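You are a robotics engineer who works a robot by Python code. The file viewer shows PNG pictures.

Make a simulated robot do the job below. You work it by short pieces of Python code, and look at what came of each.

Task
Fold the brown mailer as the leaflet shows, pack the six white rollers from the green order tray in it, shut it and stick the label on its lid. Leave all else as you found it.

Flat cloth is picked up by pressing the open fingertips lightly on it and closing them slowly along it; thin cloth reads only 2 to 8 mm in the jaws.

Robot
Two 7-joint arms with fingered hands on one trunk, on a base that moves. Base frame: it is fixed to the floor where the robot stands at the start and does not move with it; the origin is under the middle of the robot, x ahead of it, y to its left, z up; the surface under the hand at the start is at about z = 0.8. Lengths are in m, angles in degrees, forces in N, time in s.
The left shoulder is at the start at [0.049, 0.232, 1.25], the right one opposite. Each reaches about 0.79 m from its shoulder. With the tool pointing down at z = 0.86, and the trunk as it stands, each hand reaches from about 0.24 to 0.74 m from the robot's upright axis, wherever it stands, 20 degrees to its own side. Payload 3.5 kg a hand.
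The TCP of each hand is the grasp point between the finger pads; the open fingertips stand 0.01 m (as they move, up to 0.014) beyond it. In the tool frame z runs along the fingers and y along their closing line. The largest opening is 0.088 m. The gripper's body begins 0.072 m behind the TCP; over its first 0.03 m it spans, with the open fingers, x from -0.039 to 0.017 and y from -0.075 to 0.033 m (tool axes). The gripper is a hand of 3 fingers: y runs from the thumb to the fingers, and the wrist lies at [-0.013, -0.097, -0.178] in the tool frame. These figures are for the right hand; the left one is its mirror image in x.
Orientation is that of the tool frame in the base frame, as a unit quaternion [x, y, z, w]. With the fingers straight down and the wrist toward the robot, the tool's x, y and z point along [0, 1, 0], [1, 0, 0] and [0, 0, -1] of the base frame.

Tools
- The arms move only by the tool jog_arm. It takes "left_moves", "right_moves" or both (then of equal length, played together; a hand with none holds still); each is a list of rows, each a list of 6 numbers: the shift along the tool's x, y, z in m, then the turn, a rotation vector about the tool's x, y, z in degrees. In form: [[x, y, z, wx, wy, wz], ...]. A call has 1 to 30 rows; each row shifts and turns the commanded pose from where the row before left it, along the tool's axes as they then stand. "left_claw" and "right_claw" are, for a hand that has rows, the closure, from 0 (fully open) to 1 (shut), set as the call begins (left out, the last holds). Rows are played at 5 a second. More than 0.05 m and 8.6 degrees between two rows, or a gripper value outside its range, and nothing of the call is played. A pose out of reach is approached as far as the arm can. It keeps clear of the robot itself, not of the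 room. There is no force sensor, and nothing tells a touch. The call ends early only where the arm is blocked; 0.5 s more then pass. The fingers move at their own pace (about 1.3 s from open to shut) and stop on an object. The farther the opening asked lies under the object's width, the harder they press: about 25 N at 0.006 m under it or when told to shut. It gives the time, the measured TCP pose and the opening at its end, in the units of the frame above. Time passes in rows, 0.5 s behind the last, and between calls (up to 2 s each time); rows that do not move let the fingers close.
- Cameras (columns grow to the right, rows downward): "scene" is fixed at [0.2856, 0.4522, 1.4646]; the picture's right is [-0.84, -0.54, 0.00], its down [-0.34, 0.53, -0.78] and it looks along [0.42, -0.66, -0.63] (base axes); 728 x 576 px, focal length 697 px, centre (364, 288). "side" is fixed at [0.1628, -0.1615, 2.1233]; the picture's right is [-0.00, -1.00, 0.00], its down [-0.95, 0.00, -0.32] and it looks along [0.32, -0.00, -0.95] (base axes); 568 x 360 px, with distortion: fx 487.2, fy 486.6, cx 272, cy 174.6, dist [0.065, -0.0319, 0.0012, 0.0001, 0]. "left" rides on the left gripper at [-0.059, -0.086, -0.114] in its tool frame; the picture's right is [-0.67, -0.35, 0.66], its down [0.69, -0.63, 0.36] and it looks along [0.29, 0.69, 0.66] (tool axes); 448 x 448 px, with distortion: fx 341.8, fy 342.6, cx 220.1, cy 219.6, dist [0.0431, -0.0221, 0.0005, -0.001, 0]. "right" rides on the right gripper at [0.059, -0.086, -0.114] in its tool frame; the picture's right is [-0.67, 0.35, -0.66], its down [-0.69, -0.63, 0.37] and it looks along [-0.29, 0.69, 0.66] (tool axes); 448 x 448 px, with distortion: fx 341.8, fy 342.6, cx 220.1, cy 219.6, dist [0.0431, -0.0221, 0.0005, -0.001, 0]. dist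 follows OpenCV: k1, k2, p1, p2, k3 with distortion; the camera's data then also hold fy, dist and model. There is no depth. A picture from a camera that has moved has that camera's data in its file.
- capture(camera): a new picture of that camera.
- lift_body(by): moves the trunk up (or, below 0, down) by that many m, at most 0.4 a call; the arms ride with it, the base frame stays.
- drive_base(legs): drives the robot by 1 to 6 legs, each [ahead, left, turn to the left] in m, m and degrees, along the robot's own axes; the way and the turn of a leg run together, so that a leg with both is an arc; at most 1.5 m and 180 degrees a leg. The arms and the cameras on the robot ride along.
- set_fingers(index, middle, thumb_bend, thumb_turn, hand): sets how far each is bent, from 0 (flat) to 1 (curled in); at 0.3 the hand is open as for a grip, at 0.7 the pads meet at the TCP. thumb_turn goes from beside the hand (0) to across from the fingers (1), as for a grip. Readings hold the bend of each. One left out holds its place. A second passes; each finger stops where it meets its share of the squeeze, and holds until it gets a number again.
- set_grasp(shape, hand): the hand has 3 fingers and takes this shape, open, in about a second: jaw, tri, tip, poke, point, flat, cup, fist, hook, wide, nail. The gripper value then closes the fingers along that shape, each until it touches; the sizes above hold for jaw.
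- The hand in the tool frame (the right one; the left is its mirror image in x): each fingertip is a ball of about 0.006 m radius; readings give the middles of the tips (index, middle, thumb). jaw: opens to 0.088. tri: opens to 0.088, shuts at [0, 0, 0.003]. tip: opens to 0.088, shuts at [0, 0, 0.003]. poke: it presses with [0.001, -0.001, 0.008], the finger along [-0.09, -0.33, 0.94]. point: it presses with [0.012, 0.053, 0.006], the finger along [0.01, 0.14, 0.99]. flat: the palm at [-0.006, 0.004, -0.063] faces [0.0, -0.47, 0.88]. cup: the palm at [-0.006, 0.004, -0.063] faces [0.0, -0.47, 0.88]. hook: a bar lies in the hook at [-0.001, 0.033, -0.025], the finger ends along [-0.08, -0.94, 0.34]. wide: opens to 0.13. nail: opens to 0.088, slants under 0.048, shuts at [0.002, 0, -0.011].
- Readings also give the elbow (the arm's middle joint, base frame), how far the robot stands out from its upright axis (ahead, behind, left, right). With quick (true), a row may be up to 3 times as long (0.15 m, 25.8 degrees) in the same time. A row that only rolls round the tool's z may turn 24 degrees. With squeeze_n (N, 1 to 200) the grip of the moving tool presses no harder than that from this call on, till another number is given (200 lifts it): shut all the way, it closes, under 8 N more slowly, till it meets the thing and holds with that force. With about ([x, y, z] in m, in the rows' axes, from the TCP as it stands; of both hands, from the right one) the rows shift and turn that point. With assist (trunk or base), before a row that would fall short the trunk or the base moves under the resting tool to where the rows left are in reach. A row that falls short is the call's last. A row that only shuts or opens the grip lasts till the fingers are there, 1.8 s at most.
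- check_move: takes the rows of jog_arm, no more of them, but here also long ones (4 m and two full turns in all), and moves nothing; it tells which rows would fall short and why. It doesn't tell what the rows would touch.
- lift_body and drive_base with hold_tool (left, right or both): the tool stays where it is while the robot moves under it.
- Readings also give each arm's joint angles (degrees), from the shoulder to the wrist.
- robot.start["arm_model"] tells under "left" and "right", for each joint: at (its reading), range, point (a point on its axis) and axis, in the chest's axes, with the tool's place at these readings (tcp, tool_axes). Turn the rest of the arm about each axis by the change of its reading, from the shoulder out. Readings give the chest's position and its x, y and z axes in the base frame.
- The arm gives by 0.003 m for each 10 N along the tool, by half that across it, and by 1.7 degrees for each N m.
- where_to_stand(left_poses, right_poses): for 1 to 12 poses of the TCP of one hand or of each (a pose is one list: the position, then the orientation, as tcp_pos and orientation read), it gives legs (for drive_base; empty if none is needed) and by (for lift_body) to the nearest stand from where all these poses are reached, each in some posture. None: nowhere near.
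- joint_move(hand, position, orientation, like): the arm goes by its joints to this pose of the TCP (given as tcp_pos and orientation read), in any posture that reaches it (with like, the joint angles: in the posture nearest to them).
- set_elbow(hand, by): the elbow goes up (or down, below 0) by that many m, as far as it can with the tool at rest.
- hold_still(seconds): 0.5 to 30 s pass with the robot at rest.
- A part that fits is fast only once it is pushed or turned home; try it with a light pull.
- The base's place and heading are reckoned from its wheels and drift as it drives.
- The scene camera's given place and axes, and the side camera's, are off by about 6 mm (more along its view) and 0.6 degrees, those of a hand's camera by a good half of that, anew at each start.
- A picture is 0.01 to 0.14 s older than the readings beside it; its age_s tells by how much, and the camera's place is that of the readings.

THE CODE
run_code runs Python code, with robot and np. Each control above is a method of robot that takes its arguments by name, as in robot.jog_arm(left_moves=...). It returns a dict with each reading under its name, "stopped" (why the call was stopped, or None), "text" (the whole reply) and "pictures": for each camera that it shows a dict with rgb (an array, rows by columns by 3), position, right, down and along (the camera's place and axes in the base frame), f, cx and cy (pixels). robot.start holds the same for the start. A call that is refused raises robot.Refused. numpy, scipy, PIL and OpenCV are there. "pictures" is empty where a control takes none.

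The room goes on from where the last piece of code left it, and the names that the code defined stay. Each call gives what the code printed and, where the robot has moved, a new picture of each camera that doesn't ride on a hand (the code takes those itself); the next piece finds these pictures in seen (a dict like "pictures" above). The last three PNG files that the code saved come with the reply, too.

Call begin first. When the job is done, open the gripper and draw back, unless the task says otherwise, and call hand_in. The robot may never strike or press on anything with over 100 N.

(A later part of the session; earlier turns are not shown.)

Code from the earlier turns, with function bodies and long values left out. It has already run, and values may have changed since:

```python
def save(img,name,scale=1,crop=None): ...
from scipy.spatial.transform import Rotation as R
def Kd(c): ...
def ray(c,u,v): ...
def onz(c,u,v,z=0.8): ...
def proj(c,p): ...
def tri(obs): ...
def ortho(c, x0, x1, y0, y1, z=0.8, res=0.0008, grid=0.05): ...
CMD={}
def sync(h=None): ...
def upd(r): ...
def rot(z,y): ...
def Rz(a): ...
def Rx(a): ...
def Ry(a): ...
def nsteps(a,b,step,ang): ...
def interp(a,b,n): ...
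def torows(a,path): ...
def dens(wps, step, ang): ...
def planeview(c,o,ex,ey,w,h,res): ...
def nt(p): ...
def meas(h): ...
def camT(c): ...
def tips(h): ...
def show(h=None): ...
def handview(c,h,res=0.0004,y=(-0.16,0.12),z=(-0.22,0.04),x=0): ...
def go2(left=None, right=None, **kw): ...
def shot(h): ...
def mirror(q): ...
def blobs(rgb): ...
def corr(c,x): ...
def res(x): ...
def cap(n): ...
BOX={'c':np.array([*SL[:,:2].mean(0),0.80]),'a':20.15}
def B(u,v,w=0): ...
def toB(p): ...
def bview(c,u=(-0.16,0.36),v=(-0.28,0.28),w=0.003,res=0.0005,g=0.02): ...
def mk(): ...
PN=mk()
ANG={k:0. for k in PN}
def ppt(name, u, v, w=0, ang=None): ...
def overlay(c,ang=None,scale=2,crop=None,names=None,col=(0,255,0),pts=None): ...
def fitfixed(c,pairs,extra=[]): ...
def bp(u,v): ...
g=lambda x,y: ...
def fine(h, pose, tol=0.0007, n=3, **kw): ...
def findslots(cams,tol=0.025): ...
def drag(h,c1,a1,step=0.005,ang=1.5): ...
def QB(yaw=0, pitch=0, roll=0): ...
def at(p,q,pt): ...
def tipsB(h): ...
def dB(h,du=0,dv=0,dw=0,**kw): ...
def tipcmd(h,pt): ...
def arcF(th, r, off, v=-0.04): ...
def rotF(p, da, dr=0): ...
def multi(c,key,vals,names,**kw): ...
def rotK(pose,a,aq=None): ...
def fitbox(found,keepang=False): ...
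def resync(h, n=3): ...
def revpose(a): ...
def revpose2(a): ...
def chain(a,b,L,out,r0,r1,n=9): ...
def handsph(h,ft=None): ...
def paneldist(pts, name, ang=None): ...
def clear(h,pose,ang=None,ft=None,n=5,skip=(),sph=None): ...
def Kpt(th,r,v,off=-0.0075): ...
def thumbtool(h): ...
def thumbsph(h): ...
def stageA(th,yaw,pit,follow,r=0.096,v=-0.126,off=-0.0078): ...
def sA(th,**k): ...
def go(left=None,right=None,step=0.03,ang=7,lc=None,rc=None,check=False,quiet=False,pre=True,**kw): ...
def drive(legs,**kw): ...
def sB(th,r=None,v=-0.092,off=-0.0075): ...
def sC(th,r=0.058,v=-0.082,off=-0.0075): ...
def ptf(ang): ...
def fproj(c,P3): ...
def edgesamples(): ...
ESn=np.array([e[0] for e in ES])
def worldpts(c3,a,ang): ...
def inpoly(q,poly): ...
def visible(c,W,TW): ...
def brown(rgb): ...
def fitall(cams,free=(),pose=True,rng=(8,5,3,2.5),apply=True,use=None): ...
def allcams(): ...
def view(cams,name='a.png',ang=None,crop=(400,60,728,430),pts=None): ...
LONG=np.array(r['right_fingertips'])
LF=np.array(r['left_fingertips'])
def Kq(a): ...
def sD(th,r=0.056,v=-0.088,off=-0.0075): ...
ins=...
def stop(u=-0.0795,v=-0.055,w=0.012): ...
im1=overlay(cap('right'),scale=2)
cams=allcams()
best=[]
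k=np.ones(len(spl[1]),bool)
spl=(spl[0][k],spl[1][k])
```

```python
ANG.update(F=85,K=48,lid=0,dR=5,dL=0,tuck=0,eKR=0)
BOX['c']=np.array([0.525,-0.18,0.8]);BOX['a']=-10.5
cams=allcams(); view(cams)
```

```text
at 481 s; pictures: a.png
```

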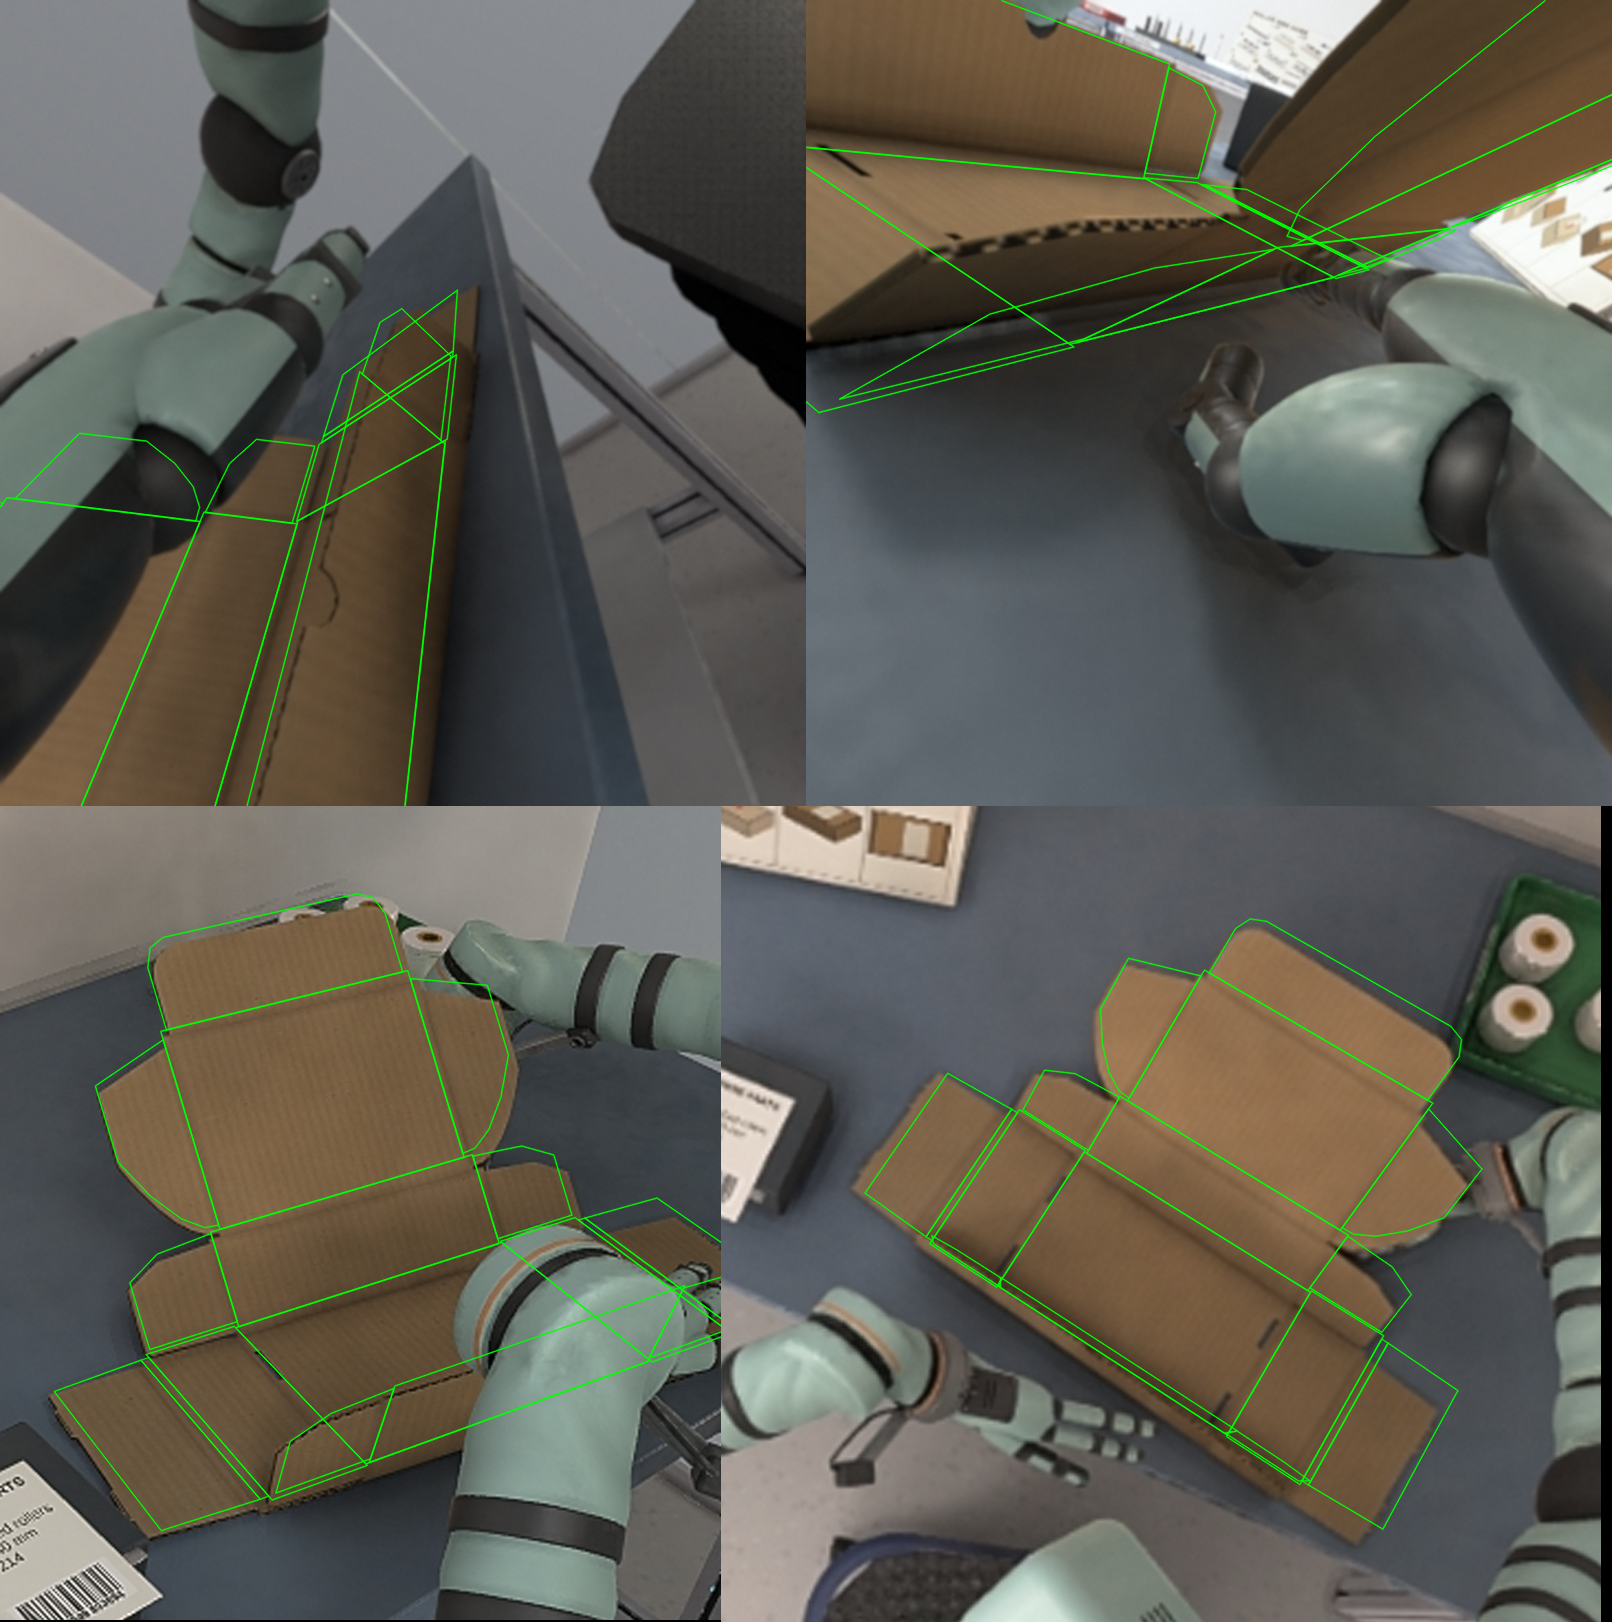

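```python
save(cams[1]['rgb'],'a.png',2.5)
save(cams[2]['rgb'],'b.png',1.8)
print(tipsB('right'), tipsB('left'))
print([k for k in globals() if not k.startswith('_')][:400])
```

```text
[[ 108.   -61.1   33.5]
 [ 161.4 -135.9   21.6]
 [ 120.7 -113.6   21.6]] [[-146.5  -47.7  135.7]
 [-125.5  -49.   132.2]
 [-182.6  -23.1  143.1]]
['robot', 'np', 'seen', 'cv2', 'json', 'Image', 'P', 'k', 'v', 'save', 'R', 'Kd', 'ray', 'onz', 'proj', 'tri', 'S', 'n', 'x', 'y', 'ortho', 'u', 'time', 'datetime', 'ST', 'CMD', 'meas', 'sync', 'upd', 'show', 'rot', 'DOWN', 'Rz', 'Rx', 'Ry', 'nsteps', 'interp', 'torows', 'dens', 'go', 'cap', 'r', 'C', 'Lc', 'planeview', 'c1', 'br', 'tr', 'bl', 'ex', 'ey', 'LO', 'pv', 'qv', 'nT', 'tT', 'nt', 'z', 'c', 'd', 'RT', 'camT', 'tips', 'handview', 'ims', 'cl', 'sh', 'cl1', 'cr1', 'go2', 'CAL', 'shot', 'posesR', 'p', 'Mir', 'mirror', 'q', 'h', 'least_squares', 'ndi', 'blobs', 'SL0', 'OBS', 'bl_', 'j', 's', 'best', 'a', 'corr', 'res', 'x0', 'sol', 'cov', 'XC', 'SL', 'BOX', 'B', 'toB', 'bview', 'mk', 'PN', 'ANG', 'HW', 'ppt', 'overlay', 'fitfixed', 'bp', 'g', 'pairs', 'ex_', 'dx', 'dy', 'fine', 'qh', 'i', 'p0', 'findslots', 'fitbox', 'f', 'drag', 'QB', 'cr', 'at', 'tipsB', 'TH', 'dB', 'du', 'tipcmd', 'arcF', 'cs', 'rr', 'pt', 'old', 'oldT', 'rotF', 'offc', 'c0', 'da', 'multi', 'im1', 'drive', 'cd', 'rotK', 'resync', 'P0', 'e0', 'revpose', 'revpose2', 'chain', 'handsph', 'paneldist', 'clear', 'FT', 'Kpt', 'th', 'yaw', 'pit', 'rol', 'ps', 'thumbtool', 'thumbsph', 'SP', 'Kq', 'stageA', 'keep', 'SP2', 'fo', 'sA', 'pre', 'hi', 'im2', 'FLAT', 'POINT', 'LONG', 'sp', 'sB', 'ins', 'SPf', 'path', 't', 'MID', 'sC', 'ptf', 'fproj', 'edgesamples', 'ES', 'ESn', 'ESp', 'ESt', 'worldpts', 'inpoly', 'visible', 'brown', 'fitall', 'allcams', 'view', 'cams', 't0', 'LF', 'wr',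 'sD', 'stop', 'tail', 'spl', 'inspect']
at 481 s; pictures: a.png, b.png
```

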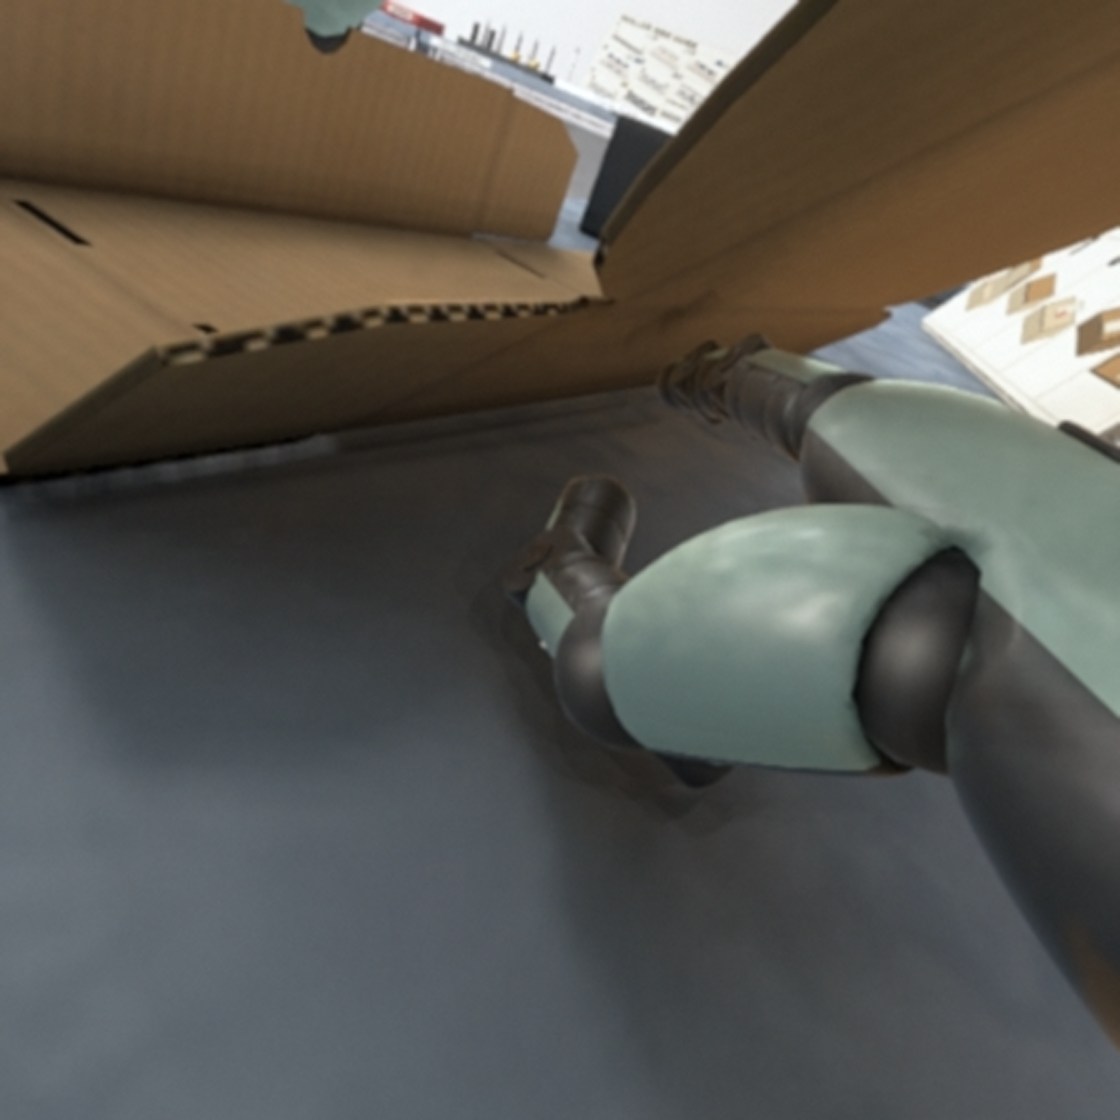

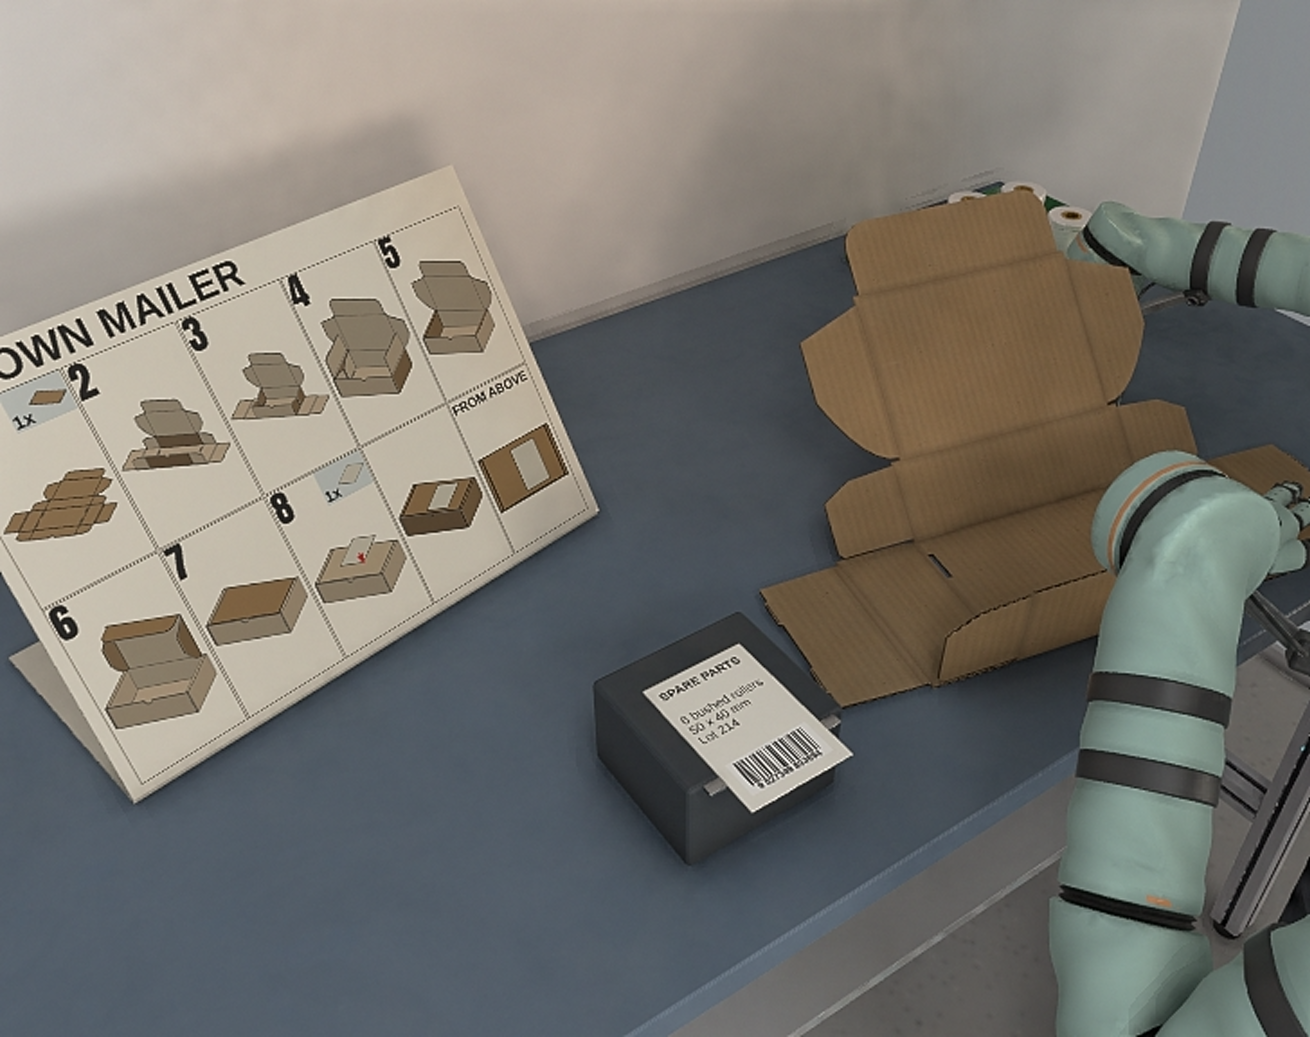

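```python
print(set(ESn))
for st in [(0.525,-0.18,-10.5),(0.518,-0.172,-11.5),(0.515,-0.17,-13),(0.5128,-0.166,-9.4),(0.52,-0.165,-12)]:
    BOX['c']=np.array([st[0],st[1],0.8]);BOX['a']=st[2]
    fitall(cams,use=['floor','oL','iL','oR','iR','sL','sR','F','eFL','eFR'],rng=(12,8,5,3,2.5))
ANG.update(K=52)
fitall(cams,free=['K','lid','F'],pose=False,rng=(12,8,5,3,2.5))
view(cams)
```

```text
{np.str_('F'), np.str_('oL'), np.str_('lid'), np.str_('K'), np.str_('dR'), np.str_('tuck'), np.str_('eKL'), np.str_('iL'), np.str_('dL'), np.str_('iR'), np.str_('eFL'), np.str_('eFR'), np.str_('floor'), np.str_('eKR'), np.str_('oR')}
fit [ 514.1 -168.8  -12.7] {} n [187, 184, 232, 399] med 0.53
fit [ 514.1 -168.7  -12.7] {} n [185, 187, 232, 399] med 0.54
fit [ 514.  -168.6  -12.8] {} n [185, 187, 231, 398] med 0.53
fit [ 514.1 -168.4  -12.8] {} n [184, 187, 231, 399] med 0.53
fit [ 514.2 -168.3  -12.8] {} n [184, 187, 234, 399] med 0.53
fit [ 514.2 -168.3  -12.8] {'K': (46.4, 0.2), 'lid': (0.6, 0.3), 'F': (87.1, 0.2)} n [254, 357, 563, 728] med 0.44
at 481 s; pictures: a.png
```

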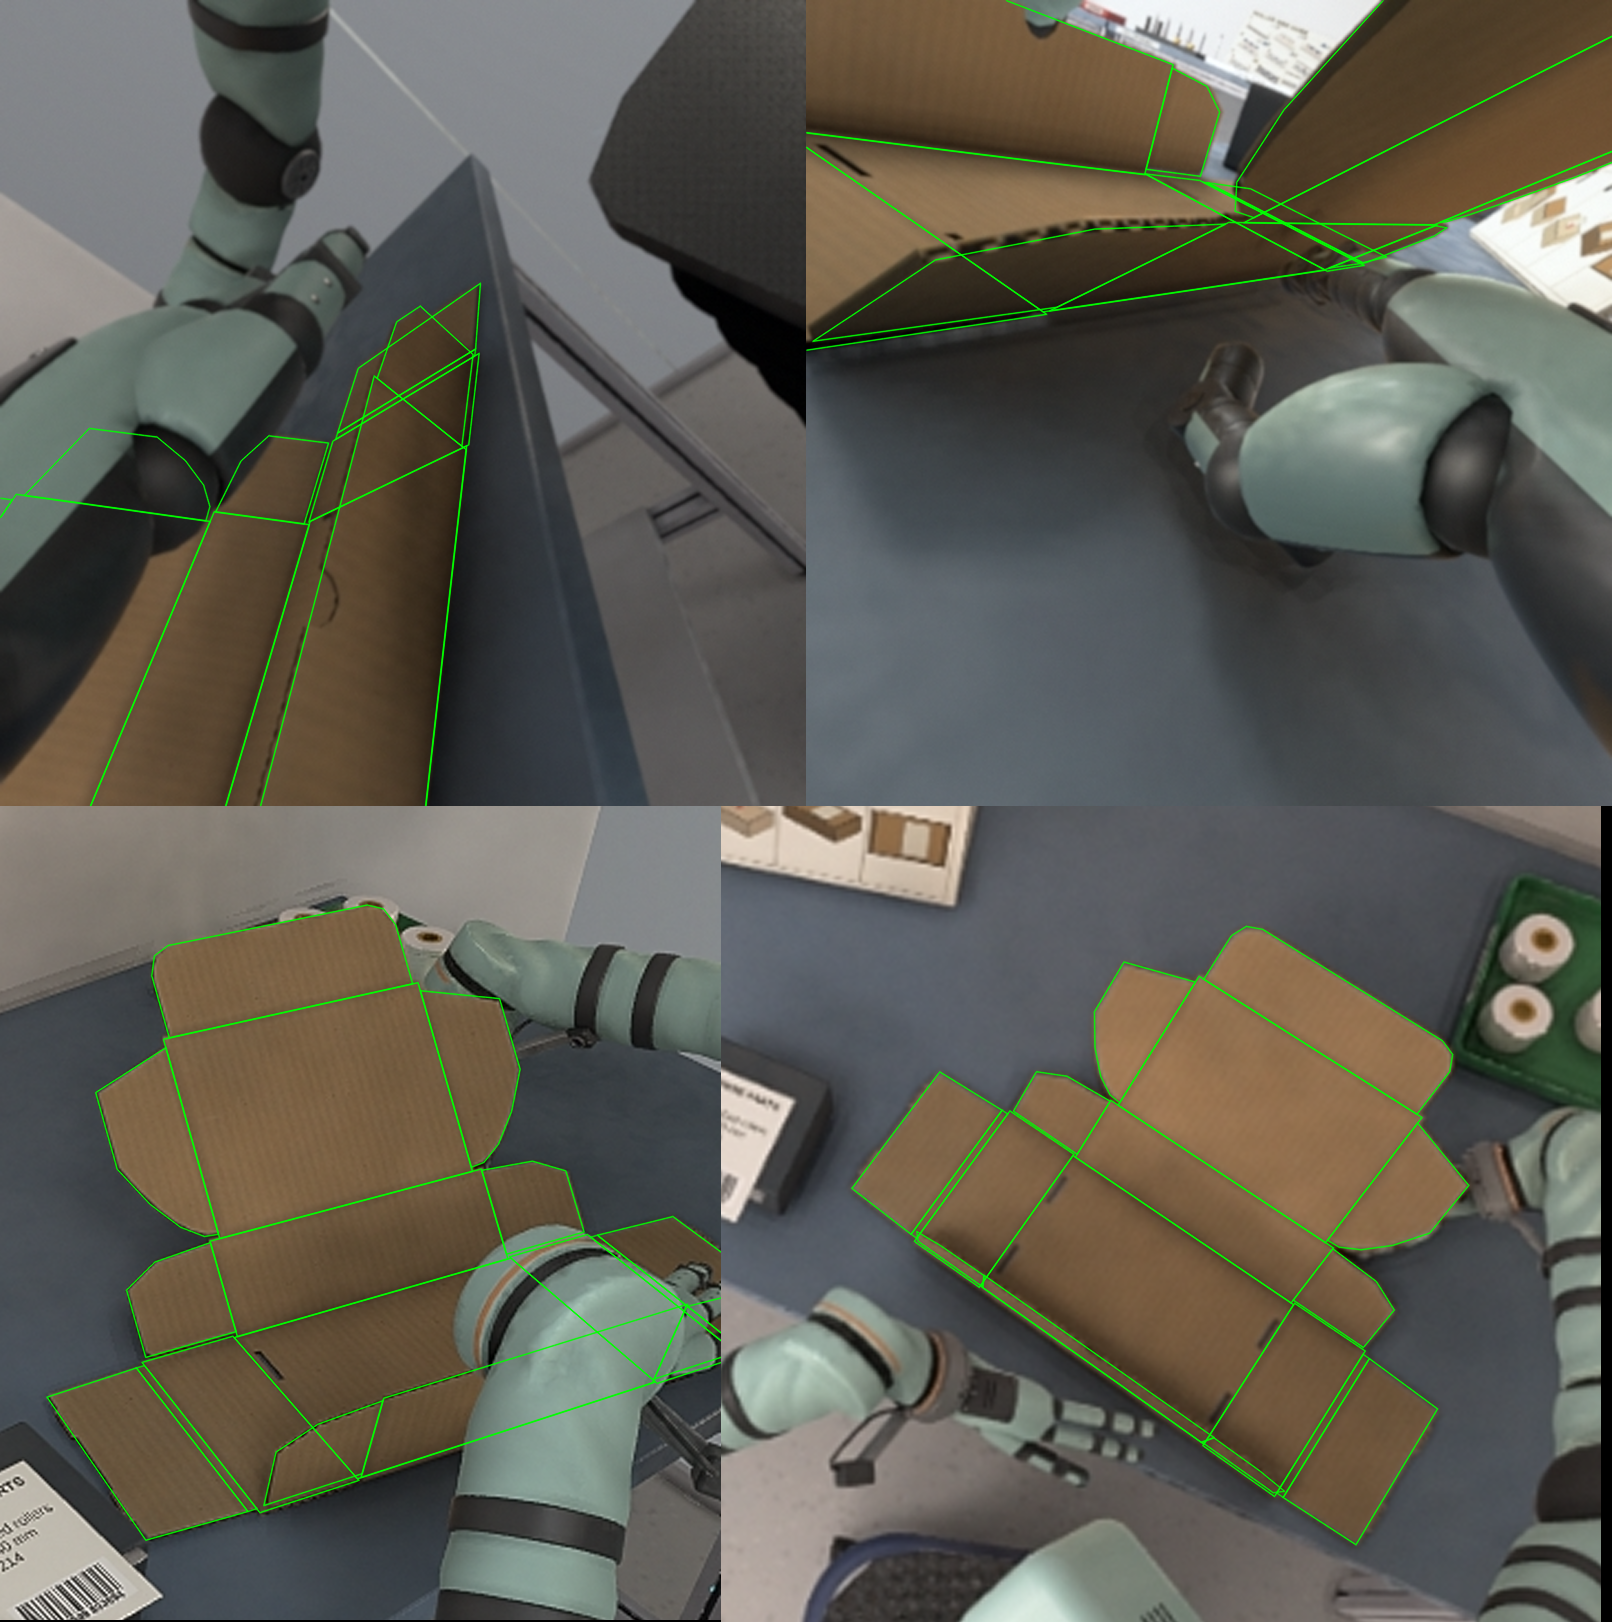

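```python
print(LF,LONG, tipsB('right'))
for yaw in (0,-15,-30,-45):
  for pit in (-3,0,3):
    for rol in (0,-15,-30):
        ps=at(B(0.057,-0.06,0.009),QB(yaw,pit,rol),LF[1])
        ti=toB(ps[0]+ps[1].apply(LF[0]))*1000
        c0=clear('left',ps,ang={'K':90},ft=LF,n=1,skip=('floor','K','lid','tuck','dL','dR'))
        c0=[c for c in clear('left',ps,ang={'K':90},ft=LF,n=4,skip=('floor','K','lid','tuck','dL','dR')) if c[1]!='table'][0]
        mx=None
        for k in range(105,140):
            c=[c for c in clear('left',ps,ang={'K':k},ft=LF,n=20,skip=('floor','K','F','eFL','eFR')) if c[1] in('lid','tuck','dL','dR','eKL','eKR')][0]
            if c[0]<0: mx=(k,c[1:]);break
        print(yaw,pit,rol,'index',np.round(ti),c0,mx)
```

```text
[[-0.0103  0.081  -0.0215]
 [ 0.0096  0.089  -0.0164]
 [-0.0354  0.0473 -0.0397]] [[ 0.0082  0.0806 -0.0206]
 [-0.0079 -0.0061 -0.0486]
 [ 0.015   0.0254 -0.0233]] [[ 123.5  -65.7   33.5]
 [ 179.8 -138.4   21.6]
 [ 138.2 -117.7   21.6]]
0 -3 0 index [ 49. -80.  15.] (11.2, 'F', 'thumb') (126, ('tuck', 'wrist'))
0 -3 -15 index [ 50. -78.  19.] (8.0, 'F', 'palm') (126, ('lid', 'index'))
0 -3 -30 index [ 50. -75.  24.] (-0.6, 'F', 'palm') (125, ('lid', 'index'))
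0 0 0 index [ 49. -80.  14.] (3.8, 'F', 'palm') (128, ('lid', 'middle'))
0 0 -15 index [ 49. -78.  19.] (1.2, 'F', 'palm') (129, ('lid', 'index'))
0 0 -30 index [ 49. -75.  23.] (-7.2, 'F', 'palm') (128, ('lid', 'index'))
0 3 0 index [ 49. -80.  14.] (-3.6, 'F', 'palm') (131, ('lid', 'middle'))
0 3 -15 index [ 48. -78.  19.] (-5.7, 'F', 'palm') (131, ('lid', 'index'))
0 3 -30 index [ 48. -75.  23.] (-10.2, 'F', 'palm') (130, ('lid', 'index'))
-15 -3 0 index [ 44. -77.  15.] (10.5, 'F', 'thumb') (125, ('tuck', 'wrist'))
-15 -3 -15 index [ 45. -75.  19.] (10.8, 'F', 'palm') (123, ('tuck', 'wrist'))
-15 -3 -30 index [ 46. -72.  24.] (3.9, 'F', 'flange') (124, ('tuck', 'wrist'))
-15 0 0 index [ 44. -77.  14.] (3.5, 'F', 'palm') (127, ('tuck', 'wrist'))
-15 0 -15 index [ 45. -75.  19.] (2.8, 'F', 'palm') (126, ('tuck', 'wrist'))
-15 0 -30 index [ 45. -72.  23.] (-2.3, 'F', 'flange') (127, ('tuck', 'wrist'))
-15 3 0 index [ 44. -77.  14.] (-3.8, 'F', 'palm') (130, ('tuck', 'wrist'))
-15 3 -15 index [ 44. -75.  19.] (-5.2, 'F', 'palm') (129, ('tuck', 'wrist'))
-15 3 -30 index [ 45. -72.  23.] (-9.8, 'F', 'flange') (129, ('lid', 'index'))
-30 -3 0 index [ 40. -73.  15.] (13.2, 'F', 'palm') (121, ('tuck', 'wrist'))
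-30 -3 -15 index [ 42. -72.  19.] (19.7, 'F', 'flange') (117, ('tuck', 'wrist'))
-30 -3 -30 index [ 43. -69.  24.] (15.3, 'F', 'flange') (115, ('dL', 'wrist'))
-30 0 0 index [ 40. -73.  14.] (5.4, 'F', 'palm') (124, ('tuck', 'wrist'))
-30 0 -15 index [ 41. -72.  19.] (10.8, 'F', 'flange') (120, ('tuck', 'wrist'))
-30 0 -30 index [ 43. -69.  23.] (6.3, 'F', 'flange') (118, ('dL', 'wrist'))
-30 3 0 index [ 40. -73.  14.] (-2.4, 'F', 'palm') (126, ('tuck', 'wrist'))
-30 3 -15 index [ 41. -71.  19.] (2.2, 'F', 'flange') (123, ('tuck', 'wrist'))
-30 3 -30 index [ 42. -68.  23.] (-2.4, 'F', 'flange') (121, ('dL', 'wrist'))
-45 -3 0 index [ 37. -69.  15.] (22.7, 'F', 'palm') (115, ('tuck', 'wrist'))
-45 -3 -15 index [ 39. -67.  19.] (34.3, 'F', 'flange') (108, ('lid', 'wrist'))
-45 -3 -30 index [ 41. -65.  24.] (41.5, 'F', 'flange') (105, ('dL', 'wrist'))
-45 0 0 index [ 37. -68.  14.] (15.7, 'F', 'palm') (117, ('tuck', 'wrist'))
-45 0 -15 index [ 39. -67.  19.] (26.3, 'F', 'flange') (110, ('dL', 'wrist'))
-45 0 -30 index [ 41. -65.  23.] (35.4, 'F', 'flange') (105, ('dL', 'wrist'))
-45 3 0 index [ 37. -68.  14.] (8.7, 'F', 'flange') (120, ('tuck', 'wrist'))
-45 3 -15 index [ 38. -67.  19.] (18.8, 'F', 'flange') (113, ('dL', 'wrist'))
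-45 3 -30 index [ 40. -64.  23.] (30.5, 'F', 'flange') (106, ('dL', 'wrist'))
at 481 s; pictures: none, as the robot has not moved
```

```python
qL=QB(-12,-0.5,0)
Lp=[at(B(-0.04,-0.05,0.10),qL,LF[1]),at(B(0.03,-0.058,0.045),qL,LF[1]),at(B(0.057,-0.06,0.014),qL,LF[1])]
def pathclear(h,wps,ang=None,ft=None,skip=(),n=1,sph=None,start=None):
    prev=start or CMD[h];out=[]
    for w in wps:
        best=None
        for s in np.linspace(0.2,1,5):
            p=prev[0]*(1-s)+w[0]*s;q=prev[1]*R.from_rotvec((prev[1].inv()*w[1]).as_rotvec()*s)
            c=clear(h,(p,q),ang=ang,ft=ft,n=n,skip=skip,sph=sph)
            if best is None or c[0][0]<best[0][0]: best=c
        out.append(best);prev=w
    return out
print(pathclear('left',Lp,n=2))
print(go(left=Lp,check=True))
Rp=[sD(th,v=-0.075) for th in (46,55,65,75,85,95,105,115,122,128)]
for th,p in zip((46,55,65,75,85,95,105,115,122,128),Rp): print(th,clear('right',p,ang={'K':th},n=4))
print(go(right=Rp,check=True))
```

```text
[[(35.5, 'F', 'index'), (53.9, 'eFR', 'index')], [(12.6, 'F', 'thumb'), (32.1, 'eFR', 'thumb')], [(3.9, 'floor', 'middle'), (6.7, 'table', 'middle')]]
13 rows: every row is in reach
True
46 [(-0.8, 'K', 'index'), (-0.7, 'lid', 'index'), (1.0, 'dR', 'index'), (8.5, 'table', 'middle')]
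55 [(-0.6, 'K', 'index'), (0.0, 'lid', 'index'), (2.2, 'dR', 'index'), (11.6, 'eKR', 'thumb')]
65 [(-0.7, 'K', 'index'), (0.8, 'lid', 'index'), (3.6, 'dR', 'index'), (9.3, 'eKR', 'thumb')]
75 [(-0.8, 'K', 'index'), (1.1, 'lid', 'index'), (4.8, 'dR', 'index'), (6.9, 'eKR', 'thumb')]
85 [(-0.9, 'K', 'index'), (1.4, 'lid', 'index'), (4.3, 'eKR', 'thumb'), (6.0, 'dR', 'index')]
95 [(-1.0, 'K', 'index'), (1.8, 'lid', 'index'), (2.9, 'eKR', 'thumb'), (7.7, 'dR', 'index')]
105 [(-1.0, 'K', 'index'), (2.3, 'lid', 'index'), (2.6, 'eKR', 'thumb'), (9.7, 'dR', 'index')]
115 [(-1.1, 'K', 'index'), (2.5, 'eKR', 'thumb'), (2.8, 'lid', 'index'), (11.3, 'dR', 'index')]
122 [(-1.1, 'K', 'index'), (2.6, 'eKR', 'thumb'), (3.2, 'lid', 'index'), (12.5, 'dR', 'index')]
128 [(-1.2, 'K', 'index'), (2.7, 'eKR', 'thumb'), (3.6, 'lid', 'index'), (13.5, 'dR', 'index')]
11 rows: every row is in reach
True
at 481 s; pictures: scene, side
```

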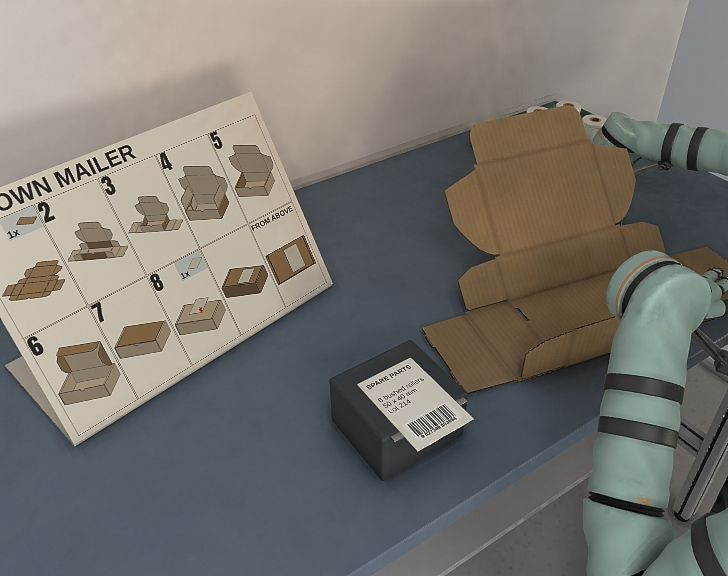

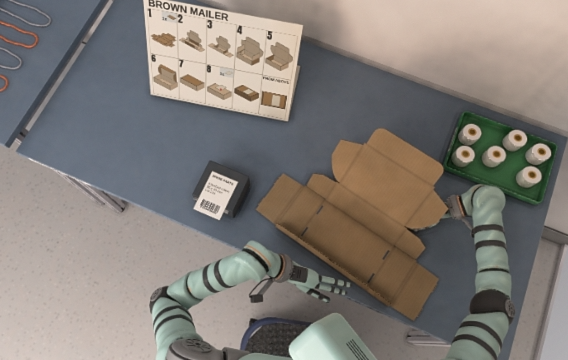

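```python
qL=QB(-10,-2,0)
Lp=[at(B(-0.04,-0.06,0.10),qL,LF[1]),at(B(0.03,-0.07,0.045),qL,LF[1])]
go(left=Lp); resync('left')
go(left=at(B(0.058,-0.074,0.012),qL,LF[1]),step=0.01)
print(tipsB('left'),clear('left',CMD['left']))
cams=allcams(); fitall(cams,free=['K','F']); view(cams)
```

```text
left p [ 0.4438 -0.2171  0.8311] err [ 2.1  0.4 -0.6] rerr [ 0.2 -0.2 -0.3] w 0.0001 b [0.0, 0.0, 0.7, 0.0] J [  53   11  -62  119   59 -118   91] elb [0.3  0.09 0.9 ]
left p [ 0.4659 -0.2293  0.7997] err [-2.2 -1.7  1. ] rerr [-0.3  0.3 -0.3] w 0.0001 b [0.0, 0.0, 0.7, 0.0] J [  53   10  -64  110   52 -107   84] elb [0.31 0.08 0.9 ]
[[  45.   -94.7   18.2]
 [  56.2  -77.8   11.6]
 [   8.9 -111.6   37.5]] [(1.9, 'floor', 'middle'), (4.7, 'table', 'middle'), (9.0, 'K', 'middle'), (10.3, 'F', 'thumb'), (18.2, 'oR', 'index')]
fit [ 514.2 -169.   -12.8] {'K': (45.9, 0.1), 'F': (87.6, 0.2)} n [159, 369, 563, 686] med 0.46
at 487 s; pictures: scene, side, a.png
```

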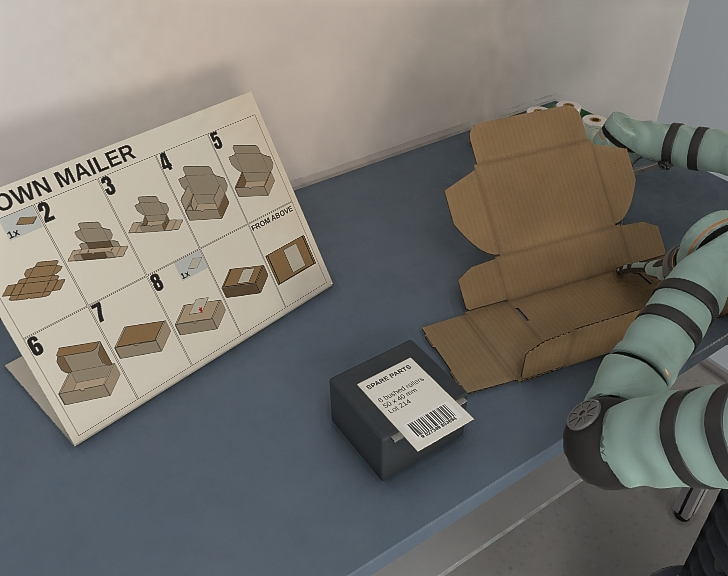

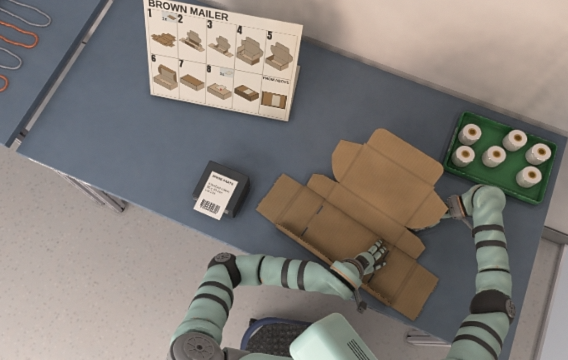

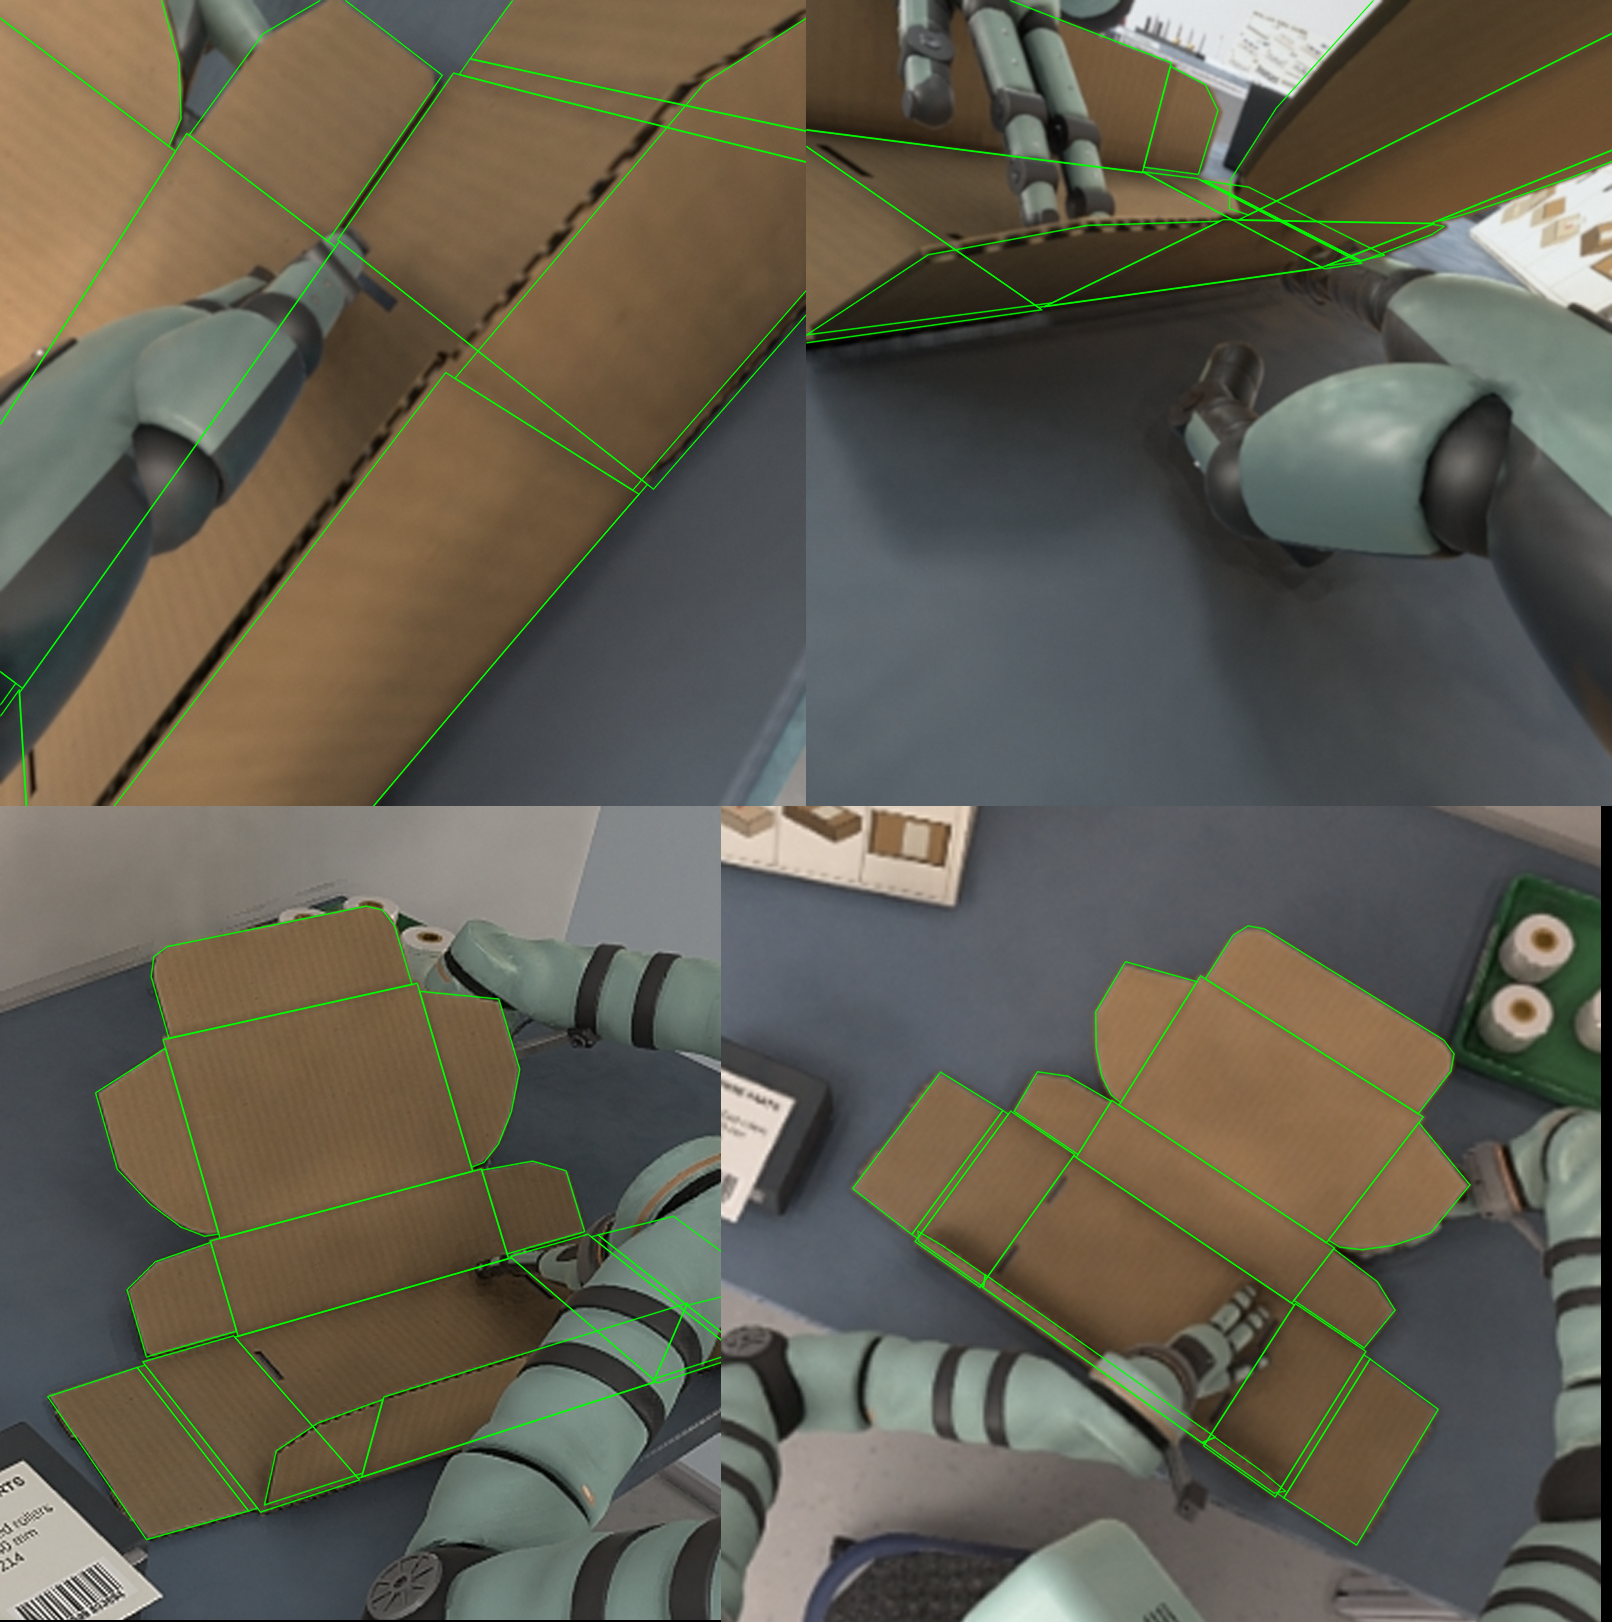

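```python
go(left=[at(B(0.064,-0.072,0.011),qL,LF[1]),at(B(0.064,-0.072,0.003),qL,LF[1])],step=0.005)
print(tipsB('left'))
go(right=[sD(th,v=-0.082) for th in (47,55,65,75,85)],step=0.006,ang=3)
print(tipsB('left'),tipsB('right'))
ANG['K']=82
cams=allcams(); fitall(cams,free=['K','F','lid'],rng=(12,8,5,3)); view(cams)
```

```text
left p [ 0.474  -0.2281  0.792 ] err [-0.4 -0.6  2.3] rerr [-0.4 -0.3 -0.1] w 0.0001 b [0.0, 0.0, 0.7, 0.0] J [  53   10  -64  108   50 -103   82] elb [0.3  0.08 0.9 ]
[[  52.5  -90.9   11.3]
 [  64.9  -73.8    7. ]
 [  16.2 -107.9   30.2]]
right p [ 0.5827 -0.3443  0.8222] err [ 2.   0.1 -1.7] rerr [-0.1 -0.1 -0.9] w 0.0408 b [0.0, 1.0, 0.98, 0.87] J [ 26  55 -12 100 125 -92 -21] elb [ 0.38 -0.62  0.95]
[[  51.8  -90.9   12.5]
 [  62.8  -72.5    6.2]
 [  15.4 -107.8   31.1]] [[  85.4  -80.7   56.1]
 [ 124.1 -164.9   67.4]
 [  91.1 -136.5   51. ]]
fit [ 512.7 -168.7  -13. ] {'K': (83.0, 0.2), 'F': (87.5, 0.2), 'lid': (-0.0, 0.2)} n [122, 478, 597, 705] med 0.54
at 491 s; pictures: scene, side, a.png
```

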